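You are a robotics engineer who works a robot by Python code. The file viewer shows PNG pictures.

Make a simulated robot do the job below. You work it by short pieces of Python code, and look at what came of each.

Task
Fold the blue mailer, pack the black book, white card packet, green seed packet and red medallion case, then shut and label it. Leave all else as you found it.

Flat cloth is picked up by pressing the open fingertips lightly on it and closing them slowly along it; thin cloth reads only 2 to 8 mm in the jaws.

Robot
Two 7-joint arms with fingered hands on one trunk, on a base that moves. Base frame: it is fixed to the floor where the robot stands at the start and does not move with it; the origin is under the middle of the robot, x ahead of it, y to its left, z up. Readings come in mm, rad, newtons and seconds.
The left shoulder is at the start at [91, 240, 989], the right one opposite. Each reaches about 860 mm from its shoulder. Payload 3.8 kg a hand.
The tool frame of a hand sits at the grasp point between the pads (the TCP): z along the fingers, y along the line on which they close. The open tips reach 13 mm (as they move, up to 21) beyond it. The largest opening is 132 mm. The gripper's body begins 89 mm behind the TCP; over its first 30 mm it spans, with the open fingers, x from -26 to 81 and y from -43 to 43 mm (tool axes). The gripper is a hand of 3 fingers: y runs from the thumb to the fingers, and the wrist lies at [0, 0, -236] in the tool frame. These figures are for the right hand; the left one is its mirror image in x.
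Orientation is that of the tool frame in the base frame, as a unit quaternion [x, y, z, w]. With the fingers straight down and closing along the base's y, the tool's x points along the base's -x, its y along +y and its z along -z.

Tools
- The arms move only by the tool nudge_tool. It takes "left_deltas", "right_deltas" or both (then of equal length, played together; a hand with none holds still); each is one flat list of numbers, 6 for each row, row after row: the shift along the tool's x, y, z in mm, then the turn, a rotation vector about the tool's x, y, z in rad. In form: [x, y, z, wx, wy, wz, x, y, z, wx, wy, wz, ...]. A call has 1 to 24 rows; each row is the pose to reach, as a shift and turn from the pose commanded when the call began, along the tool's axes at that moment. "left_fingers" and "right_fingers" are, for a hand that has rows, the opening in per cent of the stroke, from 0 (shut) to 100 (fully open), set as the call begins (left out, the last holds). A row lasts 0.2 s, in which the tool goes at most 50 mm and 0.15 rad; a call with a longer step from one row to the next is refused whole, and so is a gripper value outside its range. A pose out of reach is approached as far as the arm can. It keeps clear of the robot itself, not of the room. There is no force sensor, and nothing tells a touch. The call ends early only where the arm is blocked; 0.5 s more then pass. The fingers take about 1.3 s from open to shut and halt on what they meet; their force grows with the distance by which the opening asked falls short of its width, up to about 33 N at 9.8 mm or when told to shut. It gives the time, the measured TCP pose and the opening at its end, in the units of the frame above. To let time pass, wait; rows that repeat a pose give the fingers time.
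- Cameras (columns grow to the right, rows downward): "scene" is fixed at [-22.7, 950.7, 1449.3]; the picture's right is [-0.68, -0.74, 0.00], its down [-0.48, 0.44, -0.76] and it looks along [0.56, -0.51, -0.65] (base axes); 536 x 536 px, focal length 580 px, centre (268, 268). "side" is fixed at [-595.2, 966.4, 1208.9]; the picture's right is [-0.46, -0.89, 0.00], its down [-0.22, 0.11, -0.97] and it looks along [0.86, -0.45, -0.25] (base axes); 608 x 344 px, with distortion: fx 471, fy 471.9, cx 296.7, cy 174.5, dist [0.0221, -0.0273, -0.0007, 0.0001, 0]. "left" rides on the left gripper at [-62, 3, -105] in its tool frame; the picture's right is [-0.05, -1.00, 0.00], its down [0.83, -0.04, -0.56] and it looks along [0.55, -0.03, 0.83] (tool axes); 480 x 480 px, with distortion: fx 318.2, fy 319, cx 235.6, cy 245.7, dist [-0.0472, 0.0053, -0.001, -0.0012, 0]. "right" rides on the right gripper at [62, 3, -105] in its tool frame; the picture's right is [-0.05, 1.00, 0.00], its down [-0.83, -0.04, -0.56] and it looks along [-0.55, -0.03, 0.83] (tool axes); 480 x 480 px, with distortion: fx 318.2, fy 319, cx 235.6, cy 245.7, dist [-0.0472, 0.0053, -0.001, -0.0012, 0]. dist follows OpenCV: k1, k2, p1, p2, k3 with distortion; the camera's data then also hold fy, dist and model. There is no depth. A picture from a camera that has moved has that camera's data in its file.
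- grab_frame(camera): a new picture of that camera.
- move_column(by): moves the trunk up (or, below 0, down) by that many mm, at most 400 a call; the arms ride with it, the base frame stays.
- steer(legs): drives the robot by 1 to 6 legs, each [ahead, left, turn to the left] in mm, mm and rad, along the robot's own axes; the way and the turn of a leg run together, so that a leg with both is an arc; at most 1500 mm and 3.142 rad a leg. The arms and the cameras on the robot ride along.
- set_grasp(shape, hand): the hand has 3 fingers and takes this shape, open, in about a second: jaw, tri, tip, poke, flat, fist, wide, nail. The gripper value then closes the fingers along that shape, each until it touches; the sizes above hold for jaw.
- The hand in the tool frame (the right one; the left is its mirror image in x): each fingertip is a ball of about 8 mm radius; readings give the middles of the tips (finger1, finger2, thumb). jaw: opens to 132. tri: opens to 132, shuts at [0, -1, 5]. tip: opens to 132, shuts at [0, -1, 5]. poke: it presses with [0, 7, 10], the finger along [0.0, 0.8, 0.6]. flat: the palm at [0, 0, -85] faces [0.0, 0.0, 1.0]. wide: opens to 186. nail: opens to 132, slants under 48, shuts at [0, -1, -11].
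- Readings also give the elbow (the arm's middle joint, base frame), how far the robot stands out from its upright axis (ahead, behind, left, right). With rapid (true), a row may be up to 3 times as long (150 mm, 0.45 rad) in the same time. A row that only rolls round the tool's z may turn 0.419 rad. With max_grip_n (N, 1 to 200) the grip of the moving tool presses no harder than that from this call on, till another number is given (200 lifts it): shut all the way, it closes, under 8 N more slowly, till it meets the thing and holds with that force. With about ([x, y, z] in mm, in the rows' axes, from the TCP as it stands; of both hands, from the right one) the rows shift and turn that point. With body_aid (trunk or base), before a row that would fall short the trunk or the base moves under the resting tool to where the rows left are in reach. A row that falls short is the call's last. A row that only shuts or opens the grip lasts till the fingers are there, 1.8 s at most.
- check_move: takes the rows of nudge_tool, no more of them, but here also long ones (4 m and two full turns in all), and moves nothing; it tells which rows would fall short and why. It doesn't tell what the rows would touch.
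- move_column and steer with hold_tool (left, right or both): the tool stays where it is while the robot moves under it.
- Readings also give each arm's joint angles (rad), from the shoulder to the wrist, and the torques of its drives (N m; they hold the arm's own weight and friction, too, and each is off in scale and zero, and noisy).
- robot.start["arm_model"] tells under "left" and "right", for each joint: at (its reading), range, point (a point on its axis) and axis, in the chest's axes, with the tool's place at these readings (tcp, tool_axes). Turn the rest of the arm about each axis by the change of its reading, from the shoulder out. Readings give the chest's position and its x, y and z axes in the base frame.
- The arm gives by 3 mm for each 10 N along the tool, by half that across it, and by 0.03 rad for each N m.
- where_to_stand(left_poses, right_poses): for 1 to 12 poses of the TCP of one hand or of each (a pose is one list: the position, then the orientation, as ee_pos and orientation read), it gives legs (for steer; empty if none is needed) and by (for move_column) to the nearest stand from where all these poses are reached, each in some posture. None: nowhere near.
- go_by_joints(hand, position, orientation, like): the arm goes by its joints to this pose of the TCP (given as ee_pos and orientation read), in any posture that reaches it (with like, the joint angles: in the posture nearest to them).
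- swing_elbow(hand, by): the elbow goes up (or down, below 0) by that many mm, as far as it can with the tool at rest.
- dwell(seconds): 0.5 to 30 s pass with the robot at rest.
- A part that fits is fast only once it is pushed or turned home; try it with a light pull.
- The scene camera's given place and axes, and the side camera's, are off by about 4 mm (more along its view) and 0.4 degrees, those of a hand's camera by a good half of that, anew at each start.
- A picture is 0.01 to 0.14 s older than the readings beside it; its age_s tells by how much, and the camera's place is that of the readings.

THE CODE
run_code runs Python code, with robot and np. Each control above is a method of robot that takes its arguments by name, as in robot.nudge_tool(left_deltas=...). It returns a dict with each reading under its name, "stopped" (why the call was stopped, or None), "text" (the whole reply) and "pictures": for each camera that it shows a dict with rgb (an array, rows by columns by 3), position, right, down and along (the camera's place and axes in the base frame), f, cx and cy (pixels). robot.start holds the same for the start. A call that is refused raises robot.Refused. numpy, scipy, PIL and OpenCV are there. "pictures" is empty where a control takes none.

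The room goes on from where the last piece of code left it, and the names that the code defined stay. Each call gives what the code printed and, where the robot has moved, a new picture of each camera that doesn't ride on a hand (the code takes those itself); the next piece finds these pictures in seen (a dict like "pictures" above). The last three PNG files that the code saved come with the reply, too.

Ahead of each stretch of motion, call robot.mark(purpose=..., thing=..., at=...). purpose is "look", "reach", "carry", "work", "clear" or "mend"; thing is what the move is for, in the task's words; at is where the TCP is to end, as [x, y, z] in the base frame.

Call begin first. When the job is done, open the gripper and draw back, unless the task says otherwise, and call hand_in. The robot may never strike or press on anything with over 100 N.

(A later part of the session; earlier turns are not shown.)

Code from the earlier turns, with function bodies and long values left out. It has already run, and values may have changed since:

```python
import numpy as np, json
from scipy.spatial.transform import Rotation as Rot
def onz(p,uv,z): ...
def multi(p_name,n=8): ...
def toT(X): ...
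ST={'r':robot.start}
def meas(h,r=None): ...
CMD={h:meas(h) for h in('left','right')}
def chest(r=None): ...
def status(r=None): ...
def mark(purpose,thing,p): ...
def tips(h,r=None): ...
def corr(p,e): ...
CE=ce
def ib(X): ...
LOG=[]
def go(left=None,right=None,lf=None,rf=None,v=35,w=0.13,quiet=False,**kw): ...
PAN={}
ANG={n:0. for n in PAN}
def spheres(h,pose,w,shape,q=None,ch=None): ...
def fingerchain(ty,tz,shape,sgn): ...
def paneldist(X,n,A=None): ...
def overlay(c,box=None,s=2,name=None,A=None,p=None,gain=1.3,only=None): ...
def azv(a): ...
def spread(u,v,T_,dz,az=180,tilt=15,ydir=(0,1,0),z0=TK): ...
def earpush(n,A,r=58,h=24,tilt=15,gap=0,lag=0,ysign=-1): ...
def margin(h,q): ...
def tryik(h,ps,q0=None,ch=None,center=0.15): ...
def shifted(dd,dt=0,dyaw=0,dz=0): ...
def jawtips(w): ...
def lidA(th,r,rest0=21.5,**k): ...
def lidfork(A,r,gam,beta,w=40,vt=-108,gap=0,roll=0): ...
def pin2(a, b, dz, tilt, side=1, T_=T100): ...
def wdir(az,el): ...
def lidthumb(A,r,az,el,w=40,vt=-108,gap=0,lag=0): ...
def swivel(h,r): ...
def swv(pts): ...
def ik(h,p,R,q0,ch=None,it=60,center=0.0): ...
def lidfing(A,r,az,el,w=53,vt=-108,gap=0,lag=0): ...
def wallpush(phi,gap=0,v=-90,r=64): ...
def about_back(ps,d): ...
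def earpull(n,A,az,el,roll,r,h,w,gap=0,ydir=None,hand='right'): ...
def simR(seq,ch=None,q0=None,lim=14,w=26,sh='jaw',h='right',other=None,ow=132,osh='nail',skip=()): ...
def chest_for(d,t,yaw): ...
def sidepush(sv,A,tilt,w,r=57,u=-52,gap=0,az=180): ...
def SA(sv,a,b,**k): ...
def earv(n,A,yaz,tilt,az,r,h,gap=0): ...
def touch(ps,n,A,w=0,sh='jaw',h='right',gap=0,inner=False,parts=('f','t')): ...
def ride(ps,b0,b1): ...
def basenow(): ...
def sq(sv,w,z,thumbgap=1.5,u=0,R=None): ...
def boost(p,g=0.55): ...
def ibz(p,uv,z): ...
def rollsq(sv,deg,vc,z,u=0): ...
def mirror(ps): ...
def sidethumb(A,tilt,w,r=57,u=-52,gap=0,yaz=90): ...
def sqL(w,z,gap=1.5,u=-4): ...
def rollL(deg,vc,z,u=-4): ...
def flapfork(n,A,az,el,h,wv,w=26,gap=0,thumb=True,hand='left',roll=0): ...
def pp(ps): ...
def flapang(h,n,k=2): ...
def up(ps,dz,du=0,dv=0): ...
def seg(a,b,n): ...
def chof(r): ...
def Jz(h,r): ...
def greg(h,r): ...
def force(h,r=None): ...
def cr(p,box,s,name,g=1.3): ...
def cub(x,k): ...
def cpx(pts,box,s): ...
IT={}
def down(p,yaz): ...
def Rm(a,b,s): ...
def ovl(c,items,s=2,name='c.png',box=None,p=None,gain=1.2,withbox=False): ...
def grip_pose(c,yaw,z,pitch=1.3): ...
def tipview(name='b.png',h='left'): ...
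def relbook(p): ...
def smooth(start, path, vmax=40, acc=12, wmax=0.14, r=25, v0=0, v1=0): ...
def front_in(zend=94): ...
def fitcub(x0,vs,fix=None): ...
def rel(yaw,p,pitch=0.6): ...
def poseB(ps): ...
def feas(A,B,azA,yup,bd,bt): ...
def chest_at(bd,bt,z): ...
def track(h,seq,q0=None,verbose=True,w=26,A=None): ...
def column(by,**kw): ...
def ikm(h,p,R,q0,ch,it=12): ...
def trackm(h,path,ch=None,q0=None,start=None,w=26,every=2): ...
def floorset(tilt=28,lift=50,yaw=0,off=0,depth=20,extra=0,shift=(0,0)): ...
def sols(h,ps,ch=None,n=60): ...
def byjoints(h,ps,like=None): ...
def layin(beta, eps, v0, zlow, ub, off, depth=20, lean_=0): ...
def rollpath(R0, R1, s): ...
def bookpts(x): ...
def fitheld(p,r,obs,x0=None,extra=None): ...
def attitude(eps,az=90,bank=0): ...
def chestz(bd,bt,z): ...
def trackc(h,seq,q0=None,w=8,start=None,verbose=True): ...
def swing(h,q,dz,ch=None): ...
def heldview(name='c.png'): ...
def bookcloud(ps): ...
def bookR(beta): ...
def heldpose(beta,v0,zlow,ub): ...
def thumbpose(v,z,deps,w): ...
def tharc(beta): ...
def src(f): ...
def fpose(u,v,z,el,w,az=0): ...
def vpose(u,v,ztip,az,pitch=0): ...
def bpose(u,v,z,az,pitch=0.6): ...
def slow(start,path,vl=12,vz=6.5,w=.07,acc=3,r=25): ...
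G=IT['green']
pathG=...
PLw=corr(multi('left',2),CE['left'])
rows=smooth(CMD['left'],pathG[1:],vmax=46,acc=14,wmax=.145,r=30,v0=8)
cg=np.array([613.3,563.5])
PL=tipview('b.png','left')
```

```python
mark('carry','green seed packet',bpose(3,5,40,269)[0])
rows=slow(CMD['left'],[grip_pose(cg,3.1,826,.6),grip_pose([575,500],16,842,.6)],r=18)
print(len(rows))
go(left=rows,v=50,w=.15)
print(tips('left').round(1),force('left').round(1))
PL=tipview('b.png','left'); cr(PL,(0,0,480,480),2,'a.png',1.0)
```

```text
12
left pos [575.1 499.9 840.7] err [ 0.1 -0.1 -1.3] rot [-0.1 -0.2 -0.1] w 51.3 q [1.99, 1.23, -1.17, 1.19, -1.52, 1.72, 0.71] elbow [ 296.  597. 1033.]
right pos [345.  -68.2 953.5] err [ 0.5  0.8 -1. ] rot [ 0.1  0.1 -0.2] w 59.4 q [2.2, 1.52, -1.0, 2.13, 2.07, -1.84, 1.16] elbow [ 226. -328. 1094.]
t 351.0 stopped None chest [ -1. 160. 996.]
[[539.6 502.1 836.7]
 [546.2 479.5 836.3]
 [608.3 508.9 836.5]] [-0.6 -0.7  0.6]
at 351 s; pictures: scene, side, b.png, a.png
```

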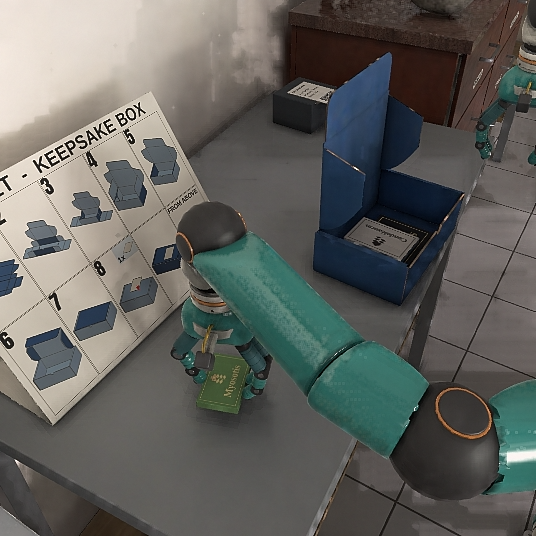

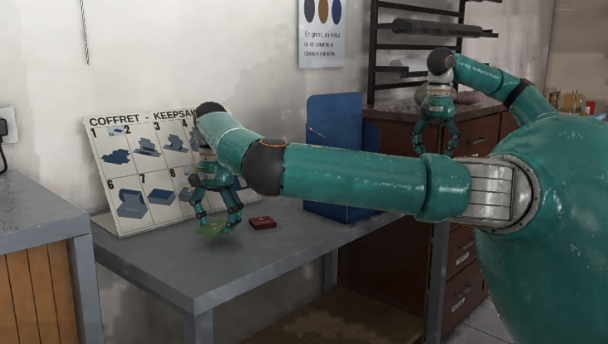

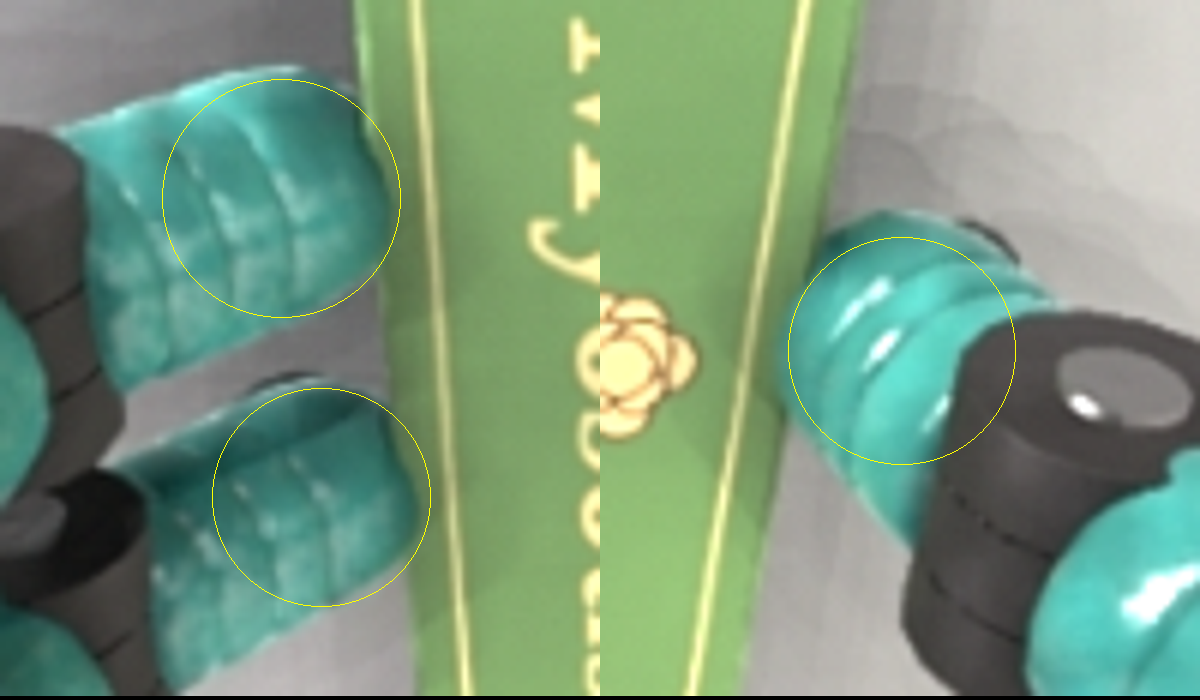

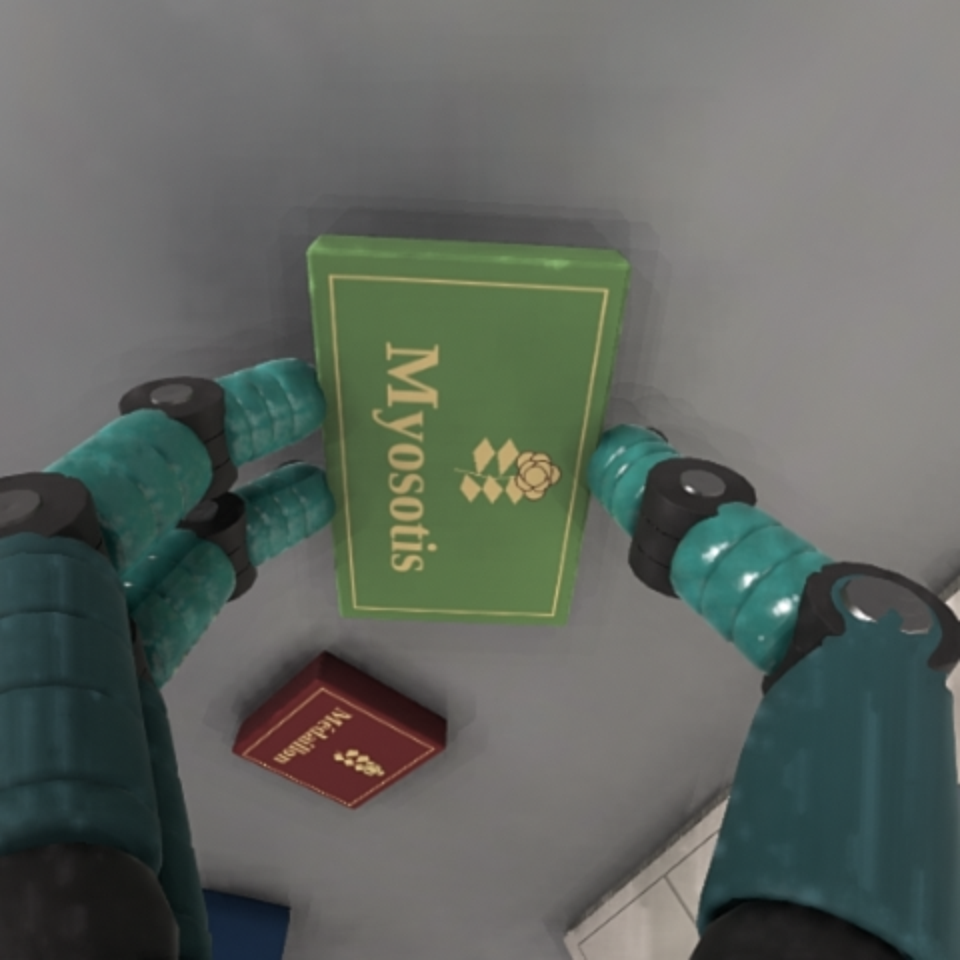

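```python
rows=slow(CMD['left'],[grip_pose([505,370],48,880,.6),bpose(-44,190,106,262),bpose(-44,170,106,264)],r=20)
print(len(rows))
r=go(left=rows,v=50,w=.15)
PL=tipview('b.png','left')
wv=ST['r']['left_opening'] if 'left_opening' in ST['r'] else None
print([k for k in ST['r'].keys()])
```

```text
28
left pos [464.1 262.8 905.2] err [-0.4  2.2 -0.8] rot [ 0.2 -0.1 -0.2] w 0.2 q [2.18, 0.99, -1.14, 1.67, -1.37, 1.79, 2.57] elbow [ 337.  525. 1070.]
right pos [345.  -68.1 953.4] err [ 0.6  0.8 -1.1] rot [ 0.1  0.1 -0.1] w 59.4 q [2.18, 1.52, -1.0, 2.14, 2.06, -1.83, 1.16] elbow [ 224. -329. 1102.]
t 357.6 stopped None chest [  -3.  159. 1001.]
['stopped', 'text', 'clock', 'left_ee_pos', 'left_orientation', 'left_grip_width', 'left_shape', 'left_fingertips', 'left_joint angles', 'left_joint torques', 'left_elbow', 'right_ee_pos', 'right_orientation', 'right_grip_width', 'right_shape', 'right_fingertips', 'right_joint angles', 'right_joint torques', 'right_elbow', "left joints allow a turn about the tool's z of", 'trunk travel left (down, up)', 'robot x, y, heading', 'stands out', 'chest position', 'chest axes', 'pictures']
at 358 s; pictures: scene, side, b.png
```

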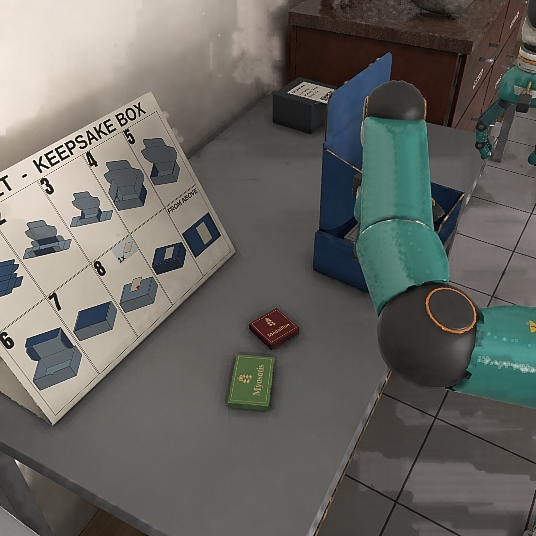

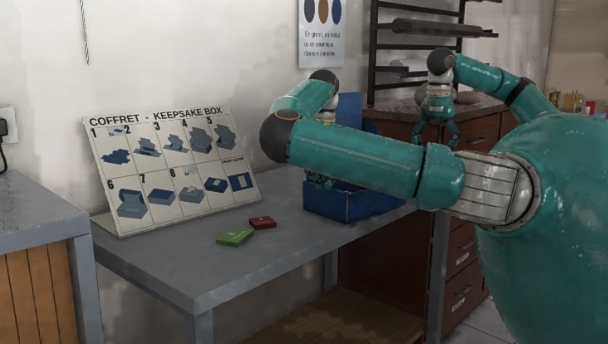

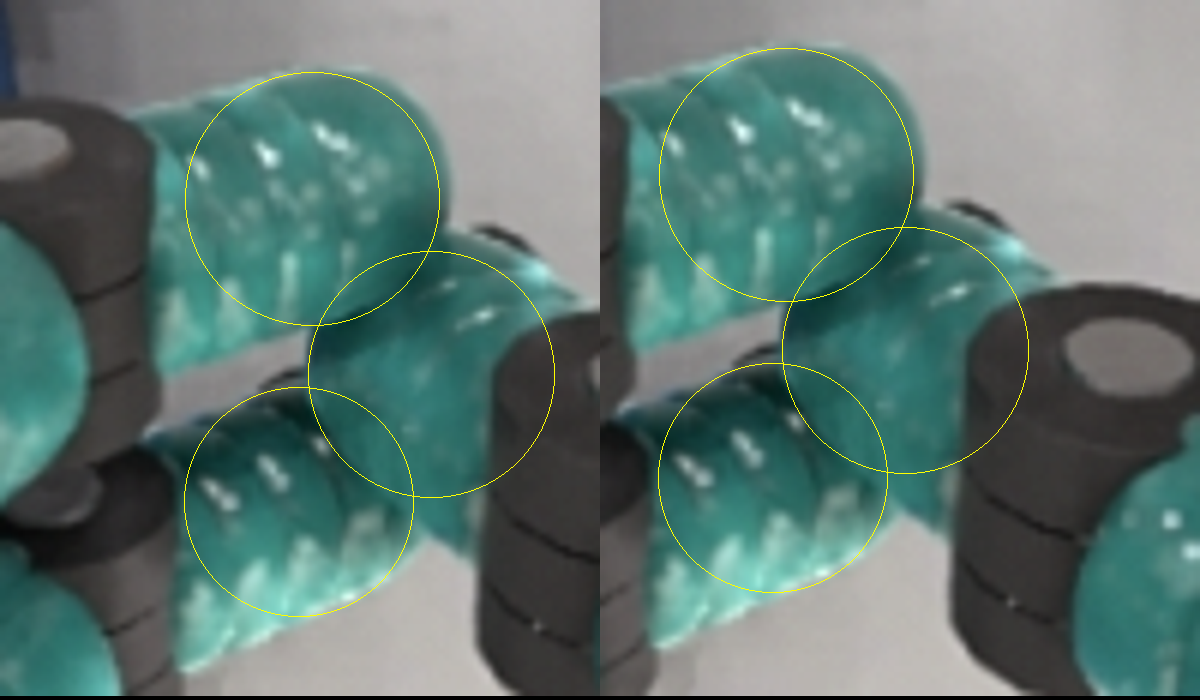

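```python
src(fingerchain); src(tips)
seenw=set()
for r,_ in LOG:
    for h in('left','right'):
        if r[h+'_shape']!='jaw':
            R=Rot.from_quat(r[h+'_orientation']).as_matrix(); T_=(np.array(r[h+'_fingertips'] if not isinstance(r[h+'_fingertips'],dict) else list(r[h+'_fingertips'].values()))-np.array(r[h+'_ee_pos']))@R
            k=(h,r[h+'_shape'],round(r[h+'_grip_width']/3))
            if k not in seenw: seenw.add(k); print(h,r[h+'_shape'],r[h+'_grip_width'],T_.round(1).tolist())
print(ST['r']['trunk travel left (down, up)'])
PS=corr(multi('scene',6),CE['scene']); cr(PS,(205,295,315,425),8,'a.png',1.3)
PD=corr(multi('side',6),CE['side']) if 'side' in CE else multi('side',6); cr(PD,(200,205,300,255),10,'b.png',1.5)
cr(multi('left',2),(0,0,480,480),2,'c.png',1.0)
```

```text
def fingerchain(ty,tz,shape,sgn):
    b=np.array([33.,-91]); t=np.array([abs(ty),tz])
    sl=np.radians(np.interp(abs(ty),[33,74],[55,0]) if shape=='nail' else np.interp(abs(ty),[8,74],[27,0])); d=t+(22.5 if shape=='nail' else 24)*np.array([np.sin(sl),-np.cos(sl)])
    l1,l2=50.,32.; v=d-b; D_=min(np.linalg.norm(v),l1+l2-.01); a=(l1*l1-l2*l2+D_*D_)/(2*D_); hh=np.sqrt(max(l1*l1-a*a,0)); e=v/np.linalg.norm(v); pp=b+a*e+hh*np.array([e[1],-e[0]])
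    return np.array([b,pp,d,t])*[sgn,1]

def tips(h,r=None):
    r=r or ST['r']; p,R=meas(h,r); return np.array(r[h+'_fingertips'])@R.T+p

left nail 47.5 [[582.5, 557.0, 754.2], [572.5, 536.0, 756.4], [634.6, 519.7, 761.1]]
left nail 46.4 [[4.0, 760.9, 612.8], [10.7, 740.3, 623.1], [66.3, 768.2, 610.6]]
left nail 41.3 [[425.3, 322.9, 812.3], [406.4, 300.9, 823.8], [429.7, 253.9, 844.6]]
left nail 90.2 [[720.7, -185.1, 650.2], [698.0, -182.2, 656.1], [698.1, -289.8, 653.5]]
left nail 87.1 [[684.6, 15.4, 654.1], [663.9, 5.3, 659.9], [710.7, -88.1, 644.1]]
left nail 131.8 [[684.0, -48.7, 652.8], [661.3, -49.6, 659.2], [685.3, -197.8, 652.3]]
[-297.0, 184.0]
at 363 s; pictures: a.png, b.png, c.png
```

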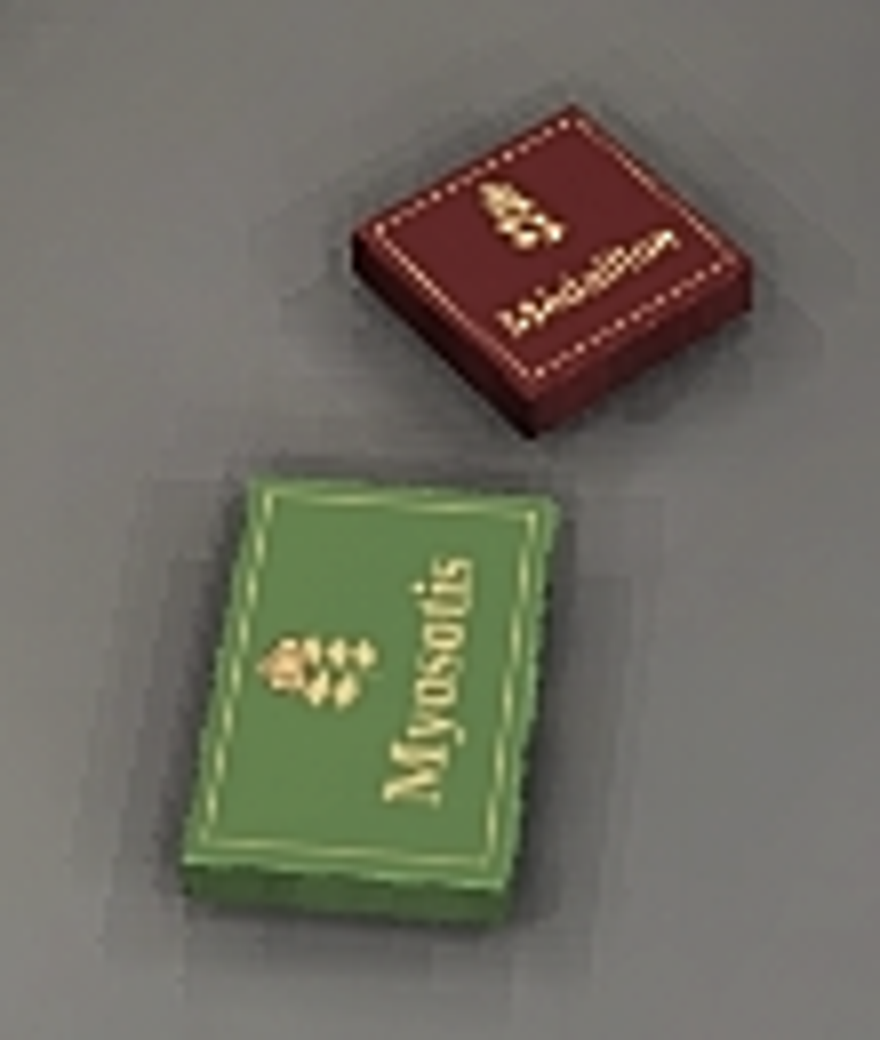

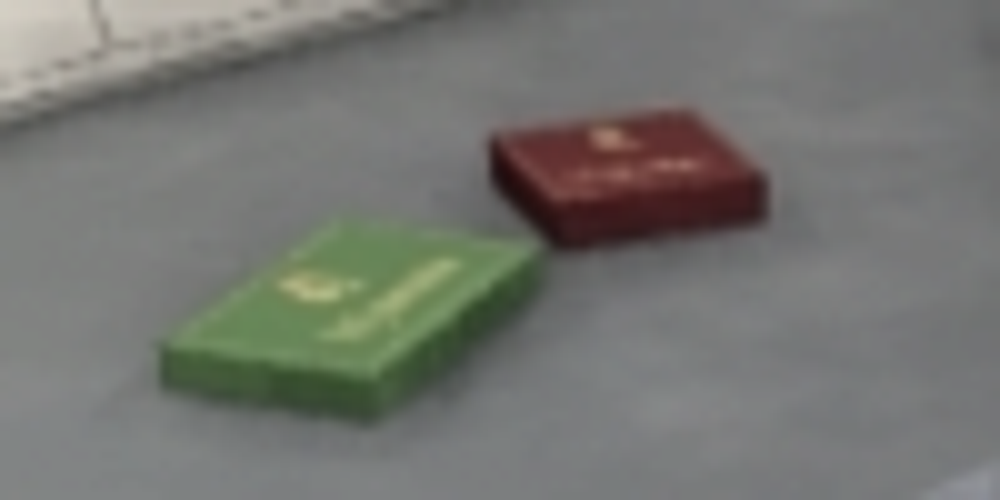

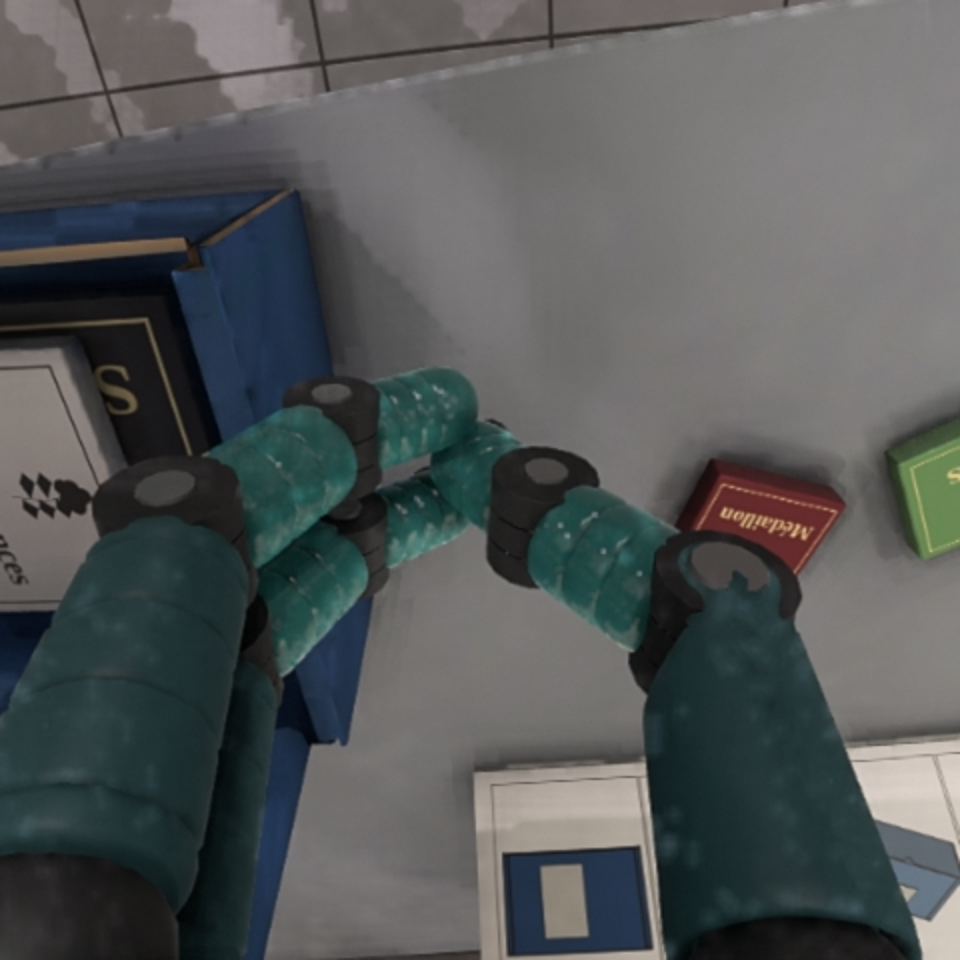

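```python
seenw=set()
for r,_ in LOG:
    for h in('left','right'):
        if r[h+'_shape']!='jaw':
            k=(h,r[h+'_shape'],round(r[h+'_grip_width']/2))
            if k not in seenw: seenw.add(k); print(h,r[h+'_shape'],r[h+'_grip_width'],np.round(r[h+'_fingertips'],1).tolist())
for r,_ in LOG[-14:]: print(r['clock'],r['left_grip_width'],np.round(r['left_fingertips'],1).tolist())
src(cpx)
px=np.array([[252,479],[558,495],[510,880],[183,856]])/8+[205,295]-.5
X=toT(onz(PS,px,810.3)); print(X.round(1),X.mean(0),[np.linalg.norm(X[i]-X[i-1]).round(1) for i in range(4)])
e=(X[0]-X[1]+X[3]-X[2]); e2=(X[3]-X[0]+X[2]-X[1]); print(np.degrees(np.arctan2(e[1],e[0])),np.degrees(np.arctan2(e2[1],e2[0]))-90)
```

```text
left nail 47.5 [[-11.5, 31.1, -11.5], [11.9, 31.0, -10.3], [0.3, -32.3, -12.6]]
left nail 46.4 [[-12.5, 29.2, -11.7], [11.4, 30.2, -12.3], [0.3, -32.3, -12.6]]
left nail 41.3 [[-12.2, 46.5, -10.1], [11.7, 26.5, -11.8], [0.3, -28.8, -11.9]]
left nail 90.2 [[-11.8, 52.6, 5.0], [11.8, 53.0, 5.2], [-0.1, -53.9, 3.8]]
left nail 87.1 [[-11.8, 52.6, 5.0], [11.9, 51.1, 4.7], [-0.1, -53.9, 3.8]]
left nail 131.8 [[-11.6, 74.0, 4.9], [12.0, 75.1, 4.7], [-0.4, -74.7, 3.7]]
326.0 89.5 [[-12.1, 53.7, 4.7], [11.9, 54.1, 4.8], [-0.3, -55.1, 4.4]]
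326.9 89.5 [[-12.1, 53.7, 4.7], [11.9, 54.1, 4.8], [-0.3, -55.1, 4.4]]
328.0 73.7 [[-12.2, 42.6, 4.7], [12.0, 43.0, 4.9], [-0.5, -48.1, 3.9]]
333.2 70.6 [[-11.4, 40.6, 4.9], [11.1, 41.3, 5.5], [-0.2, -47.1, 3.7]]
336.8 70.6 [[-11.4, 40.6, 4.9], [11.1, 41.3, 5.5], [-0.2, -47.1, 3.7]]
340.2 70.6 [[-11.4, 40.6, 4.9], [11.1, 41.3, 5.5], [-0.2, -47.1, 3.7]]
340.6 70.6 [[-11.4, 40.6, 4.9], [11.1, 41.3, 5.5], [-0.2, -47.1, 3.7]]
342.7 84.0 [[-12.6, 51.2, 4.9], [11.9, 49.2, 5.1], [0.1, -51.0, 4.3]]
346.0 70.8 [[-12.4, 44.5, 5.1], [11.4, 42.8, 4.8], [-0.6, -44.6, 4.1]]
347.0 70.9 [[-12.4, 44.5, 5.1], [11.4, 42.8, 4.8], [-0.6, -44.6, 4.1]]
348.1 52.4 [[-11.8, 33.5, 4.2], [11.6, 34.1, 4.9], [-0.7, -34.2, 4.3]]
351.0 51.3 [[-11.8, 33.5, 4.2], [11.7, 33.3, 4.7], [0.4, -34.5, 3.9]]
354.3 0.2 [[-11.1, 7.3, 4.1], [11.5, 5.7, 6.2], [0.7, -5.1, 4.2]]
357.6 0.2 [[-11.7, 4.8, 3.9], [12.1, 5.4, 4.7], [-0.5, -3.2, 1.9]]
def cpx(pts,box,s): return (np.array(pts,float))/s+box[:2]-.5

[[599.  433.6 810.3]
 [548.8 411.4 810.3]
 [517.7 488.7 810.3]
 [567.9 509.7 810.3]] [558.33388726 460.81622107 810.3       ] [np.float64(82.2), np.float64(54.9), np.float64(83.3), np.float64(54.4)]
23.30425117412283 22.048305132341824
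at 363 s; pictures: none, as the robot has not moved
```

```python
IT['green'][:3]=[558.3,460.8,22.7]
cg=np.array([556.0,464.0])
mark('mend','green seed packet',grip_pose(cg,22.7,813,.6)[0])
rows=smooth(CMD['left'],[grip_pose([535,425],35,880,.6),grip_pose(cg,22.7,858,.6),grip_pose(cg,22.7,832,.6)],vmax=44,acc=14,wmax=.145,r=22); print(len(rows))
go(left=rows,lf=52,v=50,w=.15)
PL=corr(multi('left',3),CE['left'])
ovl('left',[IT['green'],IT['red']],2,'a.png',p=PL,gain=1.0)
print(tips('left').round(1),force('left').round(1))
```

```text
10
left pos [557.5 465.8 832.7] err [1.5 1.8 0.7] rot [-0.1  0.1  0.1] w 67.8 q [1.97, 1.24, -1.15, 1.34, -1.5, 1.71, 0.97] elbow [ 295.  599. 1030.]
right pos [345.  -68.2 953.5] err [ 0.5  0.8 -1. ] rot [ 0.1  0.1 -0.2] w 59.4 q [2.2, 1.52, -1.0, 2.13, 2.08, -1.85, 1.16] elbow [ 226. -325. 1095.]
t 365.3 stopped None chest [ -1. 159. 995.]
[[514.2 460.6 828.8]
 [523.5 438.1 829.1]
 [597.2 481.9 828.6]] [-0.7 -1.   1.3]
at 365 s; pictures: scene, side, a.png
```

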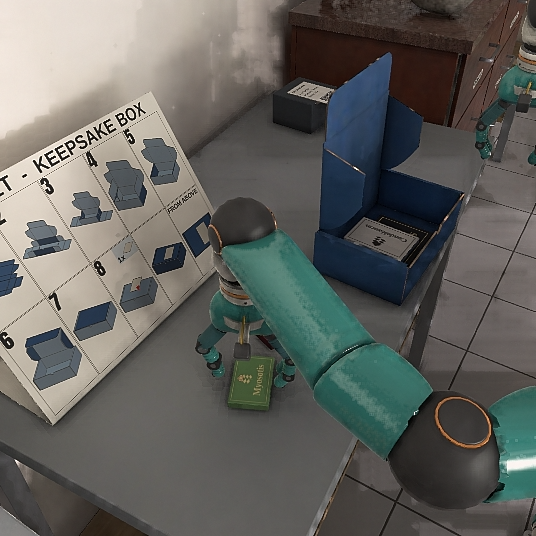

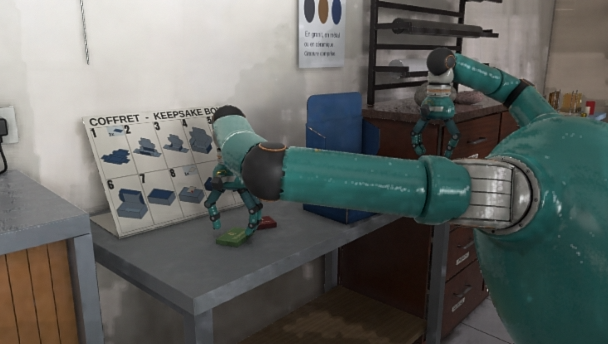

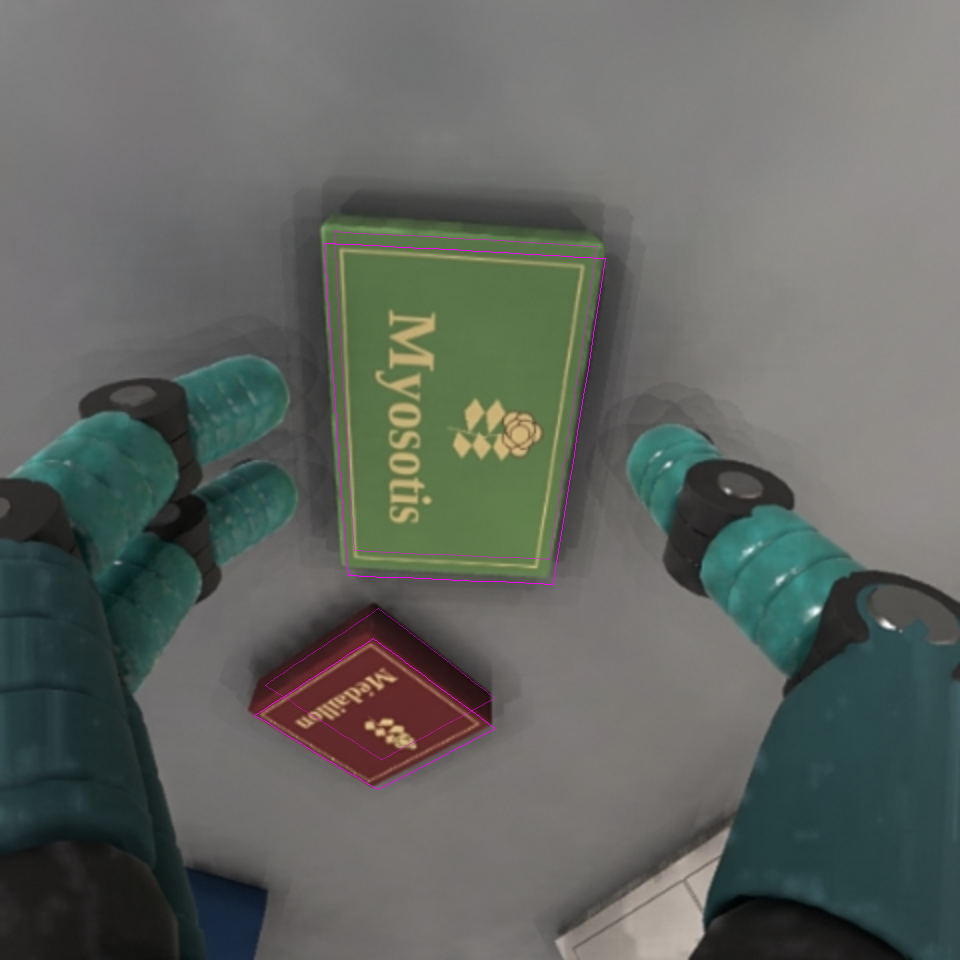

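```python
cg=np.array([555.3,463.0])
go(left=[grip_pose(cg,22.7,822,.4),grip_pose(cg,22.7,815,.4),grip_pose(cg,22.7,813,.4)],v=50,w=.15,quiet=True)
print(tips('left').round(1),force('left').round(1))
go(left=[CMD['left']]*3,lf=0,v=50,w=.15,max_grip_n=5,quiet=True)
print(ST['r']['left_grip_width'],tips('left').round(1),force('left').round(1))
PLa=corr(multi('left',3),CE['left'])
go(left=[grip_pose(cg,22.7,811,.4),grip_pose(cg,22.7,809,.4),grip_pose(cg,22.7,809,.4)],v=50,w=.15)
print(np.round(ST['r']['left_fingertips'],1).tolist(),tips('left').round(1),force('left').round(1))
PL=tipview('b.png','left'); cr(PL,(0,0,480,480),2,'a.png',1.0); cr(PLa,(0,0,480,480),2,'c.png',1.0)
```

```text
[[511.4 458.1 810.1]
 [520.8 435.7 810.5]
 [594.4 479.5 810.5]] [-0.2 -0.6  2.4]
52.1 [[518.5 461.4 809.5]
 [528.3 438.5 809.5]
 [587.8 476.9 810.2]] [-0.7 -1.7  3.5]
left pos [557.4 462.6 814.5] err [ 2.1 -0.4  5.5] rot [-0.  -0.5  0.2] w 51.5 q [1.93, 1.24, -1.15, 1.36, -1.52, 1.66, 0.98] elbow [ 294.  601. 1020.]
right pos [344.2 -68.4 953.7] err [-0.3  0.5 -0.8] rot [ 0.1 -0.1 -0.1] w 59.4 q [2.2, 1.52, -1.0, 2.13, 2.08, -1.85, 1.16] elbow [ 226. -325. 1095.]
t 368.1 stopped None chest [ -2. 158. 995.]
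[[-12.7, 33.9, 5.1], [12.2, 33.8, 5.2], [-0.7, -34.1, 3.8]] [[521.2 461.1 809.3]
 [531.  438.2 809.3]
 [588.5 476.5 810.8]] [-2.5 -0.6 11.5]
at 368 s; pictures: scene, side, b.png, a.png, c.png
```

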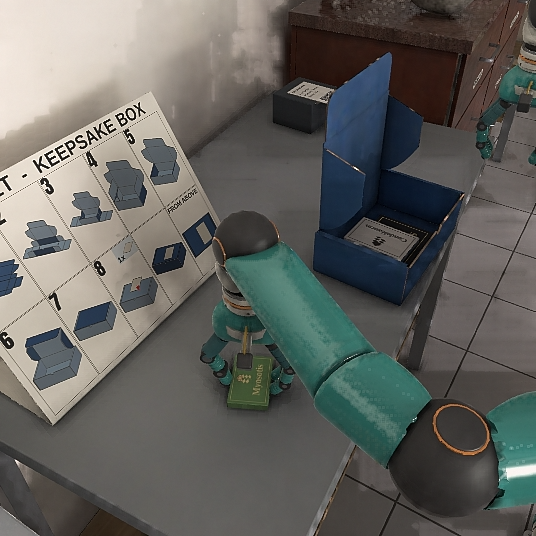

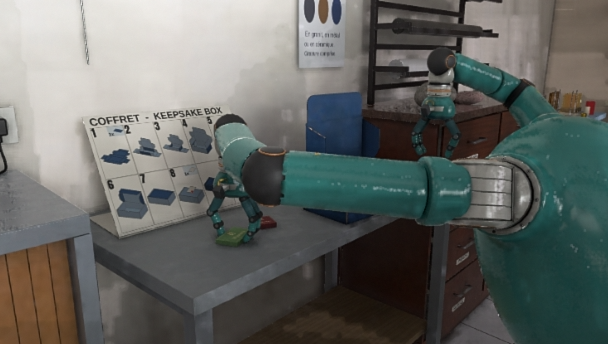

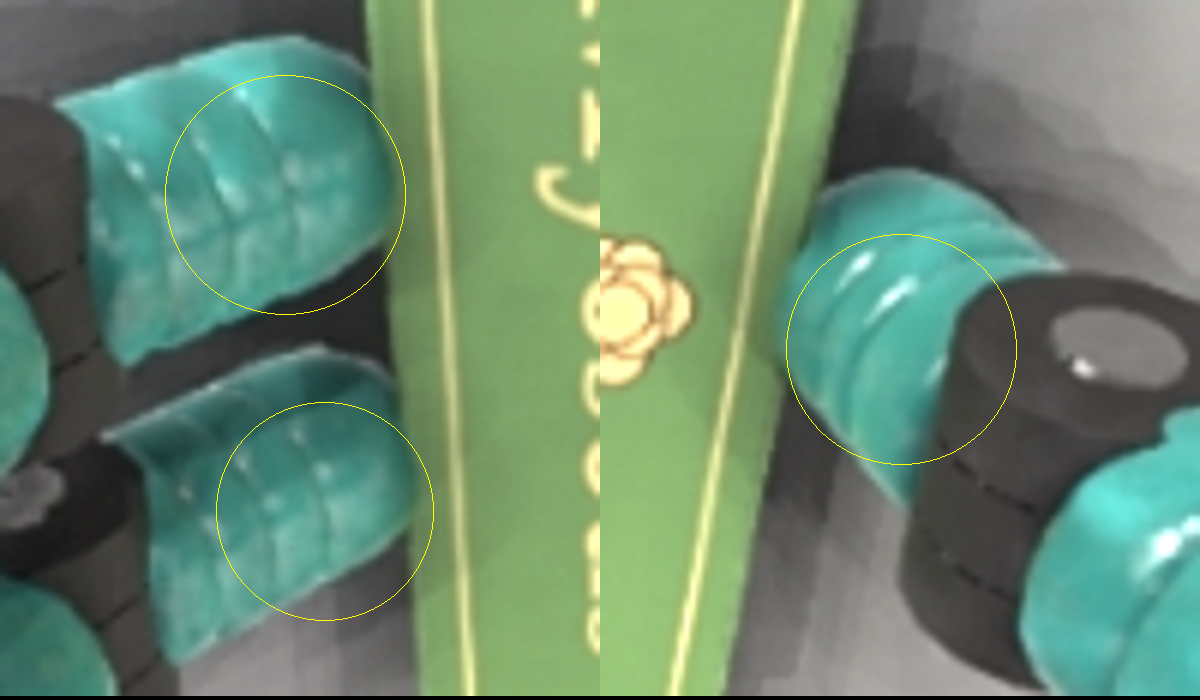

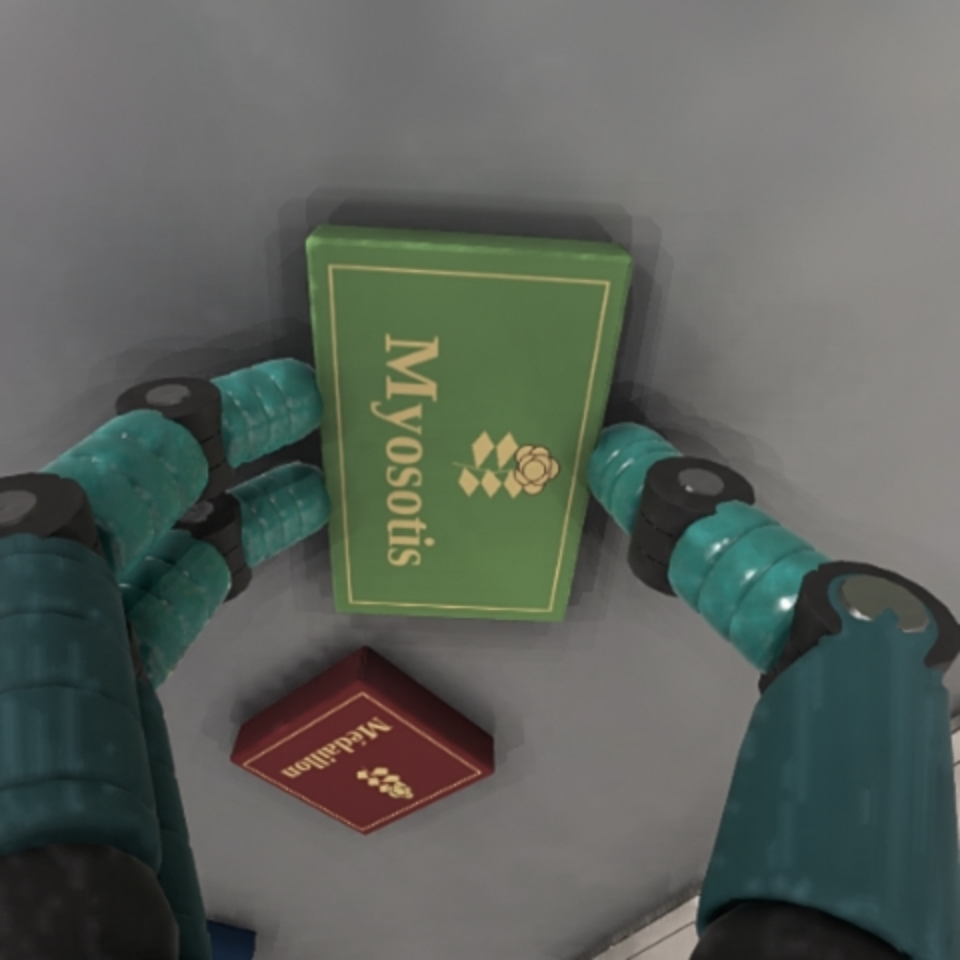

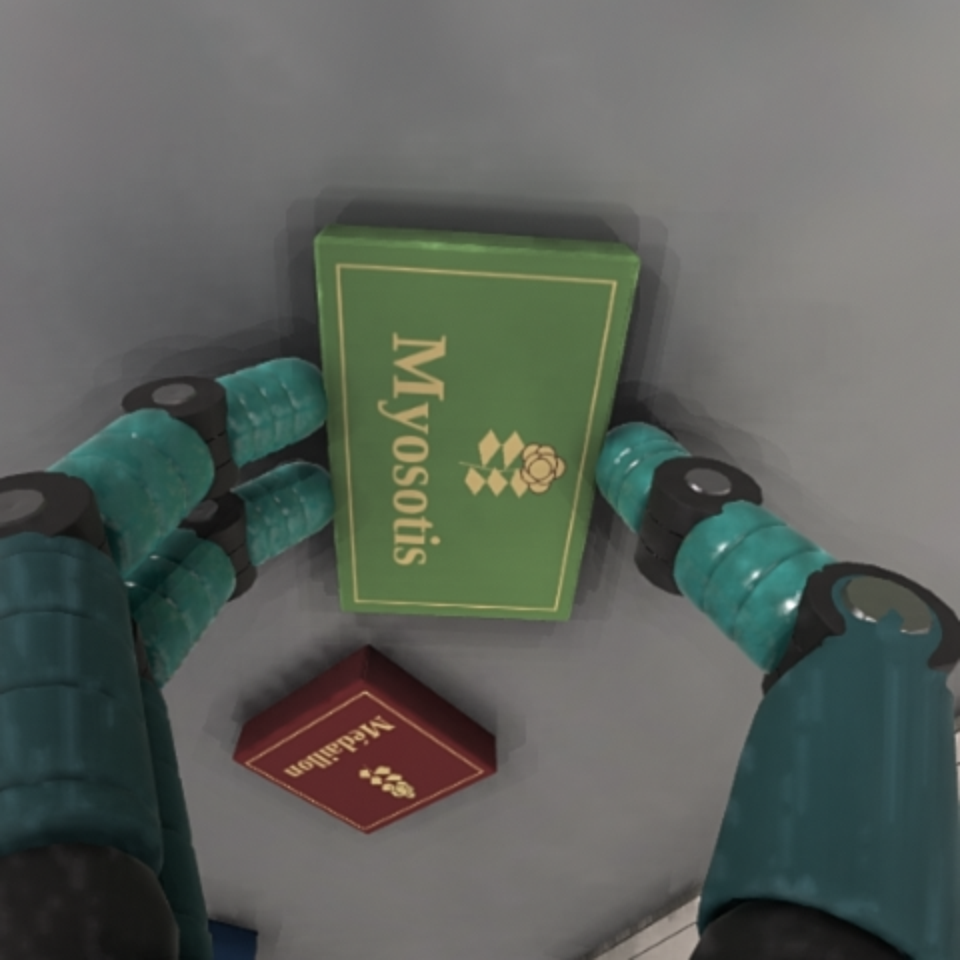

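```python
def carry(rows,wmin,n=24):
    k=int(np.ceil(len(rows)/n)); sz=int(np.ceil(len(rows)/k))
    for i in range(0,len(rows),sz):
        go(left=rows[i:i+sz],v=50,w=.15,quiet=True)
        r=ST['r']; print(i,r['left_grip_width'],meas('left')[0].round(),np.round(r['left_fingertips'],1).tolist(),chest()[0].round())
        if r['left_grip_width']<wmin or r['stopped']: print('LOST'); return False
    return True
mark('carry','green seed packet',bpose(3,7,41,269)[0])
rows=slow(CMD['left'],[grip_pose(cg,22.7,826,.4),grip_pose([500,420],36,828,.4),grip_pose([480,335],62,830,.4)],vl=9,vz=5,w=.05,acc=2,r=20)
print(len(rows))
dm=min(np.linalg.norm((cub([x[0][0],x[0][1],np.degrees(np.arctan2(x[1][1,1],x[1][0,1]))-180,54.5+36,84,10],[(a,b,0) for a in np.linspace(-1,1,7) for b in np.linspace(-1,1,7)])[:,None]-cub(IT['red'],[(a,b,0) for a in np.linspace(-1,1,7) for b in np.linspace(-1,1,7)])[None]),axis=-1).min() for x in rows); print('red clearance',dm)
carry(rows,45)
PL=tipview('b.png','left'); cr(PL,(0,0,480,480),2,'a.png',1.0)
```

```text
25
red clearance 7.031038068650835
0 51.1 [504. 420. 828.] [[-12.7, 33.9, 5.1], [12.2, 33.8, 5.2], [-0.7, -34.1, 3.8]] [ -2. 160. 995.]
13 51.1 [481. 335. 830.] [[-12.7, 33.9, 5.1], [12.2, 33.8, 5.2], [-0.7, -34.1, 3.8]] [ -2. 160. 995.]
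at 374 s; pictures: scene, side, b.png, a.png
```

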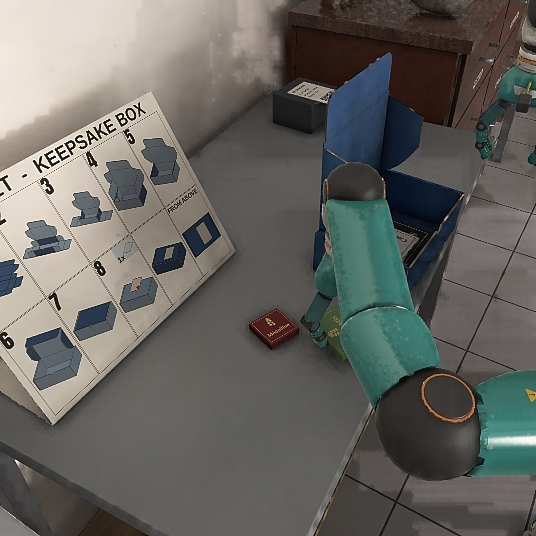

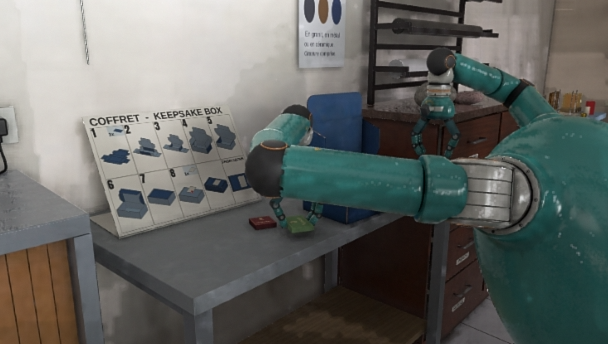

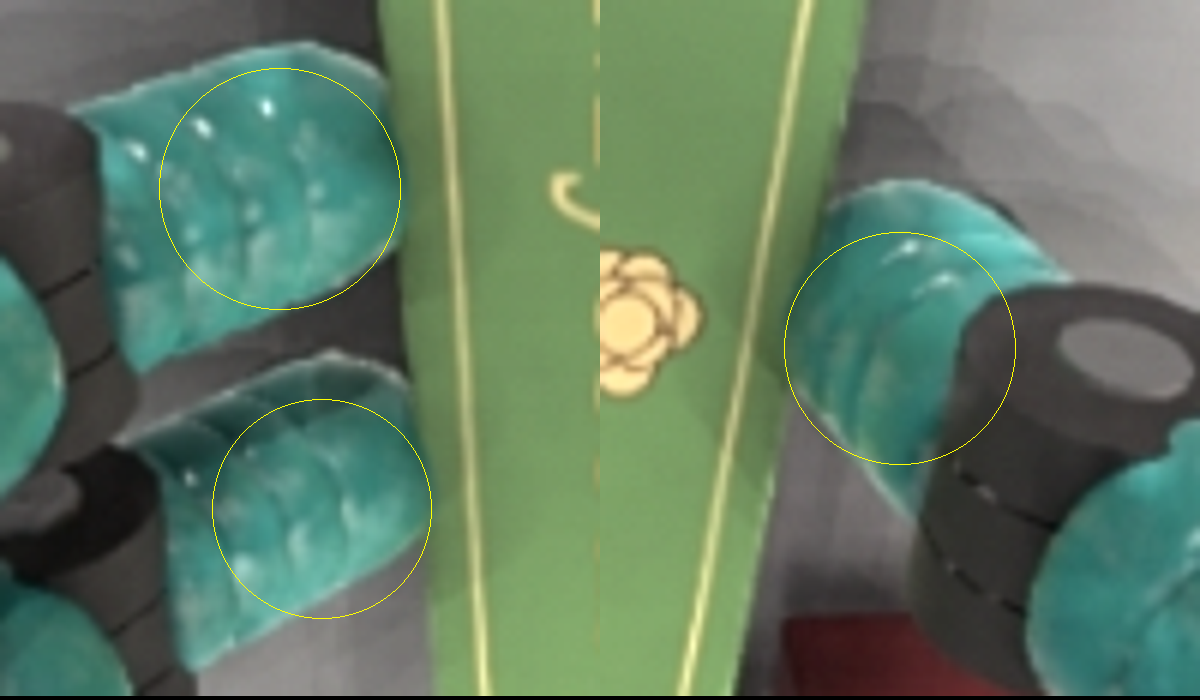

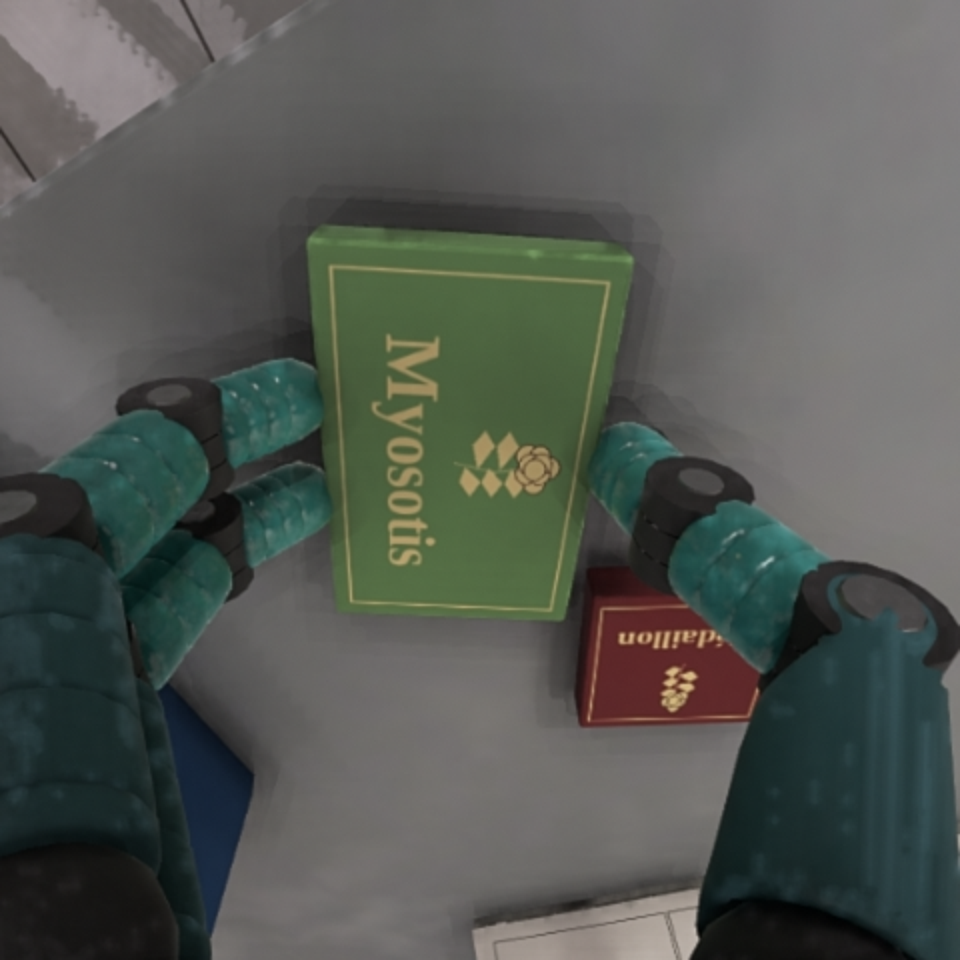

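```python
rows=slow(CMD['left'],[bpose(-40,205,72,260,.4),bpose(-42,175,104,266,.4),bpose(-42,62,104,269,.4),bpose(-8,15,100,269,.4),bpose(3,7,78,269,.4),bpose(3,7,45,269,.4)],vl=9,vz=5.5,w=.05,acc=2,r=20)
print(len(rows))
worst=[]
for x in rows:
    C=np.array([[a*42,b*27.3,13] for a in np.linspace(-1,1,9) for b in np.linspace(-1,1,5)])@x[1].T+x[0]
    X,rr_,nm=spheres('left',x,52,'jaw')
    worst.append(min(min((paneldist(C,k,ANG).min(),k) for k in PAN),min(((paneldist(X,k,ANG)-rr_).min(),k) for k in PAN)))
print(min(worst))
if min(worst)[0]>7:
    carry(rows,45,n=18)
    print([ib(x).round(1) for x in tips('left')],force('left').round(1)); status()
    PL=corr(multi('left',3),CE['left']); overlay('left',(0,0,480,480),2,'a.png',p=PL,gain=1.2)
```

```text
49
(np.float64(10.614230118583002), 'spineL')
0 51.1 [468. 265. 897.] [[-12.7, 33.9, 5.1], [12.2, 33.8, 5.2], [-0.7, -34.1, 3.8]] [  0. 160. 993.]
17 51.1 [473. 125. 901.] [[-12.7, 33.9, 5.1], [12.2, 33.8, 5.2], [-0.7, -34.1, 3.8]] [  0. 160. 993.]
34 0.3 [497.  93. 850.] [[-12.4, 5.2, 4.2], [11.7, 4.1, 4.7], [0.5, -4.7, 3.6]] [ -1. 160. 992.]
LOST
[array([-7.6,  1.6, 46.3]), array([16.5,  2.2, 45.9]), array([ 5.5, 11.2, 46.9])] [-1.1  1.5 15.4]
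left pos [496.5  93.1 850.5] err [ 1.8 -0.6  5.5] rot [-0.2 -0.4 -0.2] w 0.3 q [2.28, 0.5, -1.3, 1.2, -1.44, 1.66, 2.66] elbow [ 363.  362. 1048.]
right pos [344.3 -68.  953.6] err [-0.2  0.9 -0.9] rot [ 0.1  0.1 -0.2] w 59.4 q [2.21, 1.51, -1.0, 2.13, 2.08, -1.86, 1.16] elbow [ 228. -327. 1092.]
t 384.6 stopped None chest [ -1. 160. 992.]
at 385 s; pictures: scene, side, a.png
```

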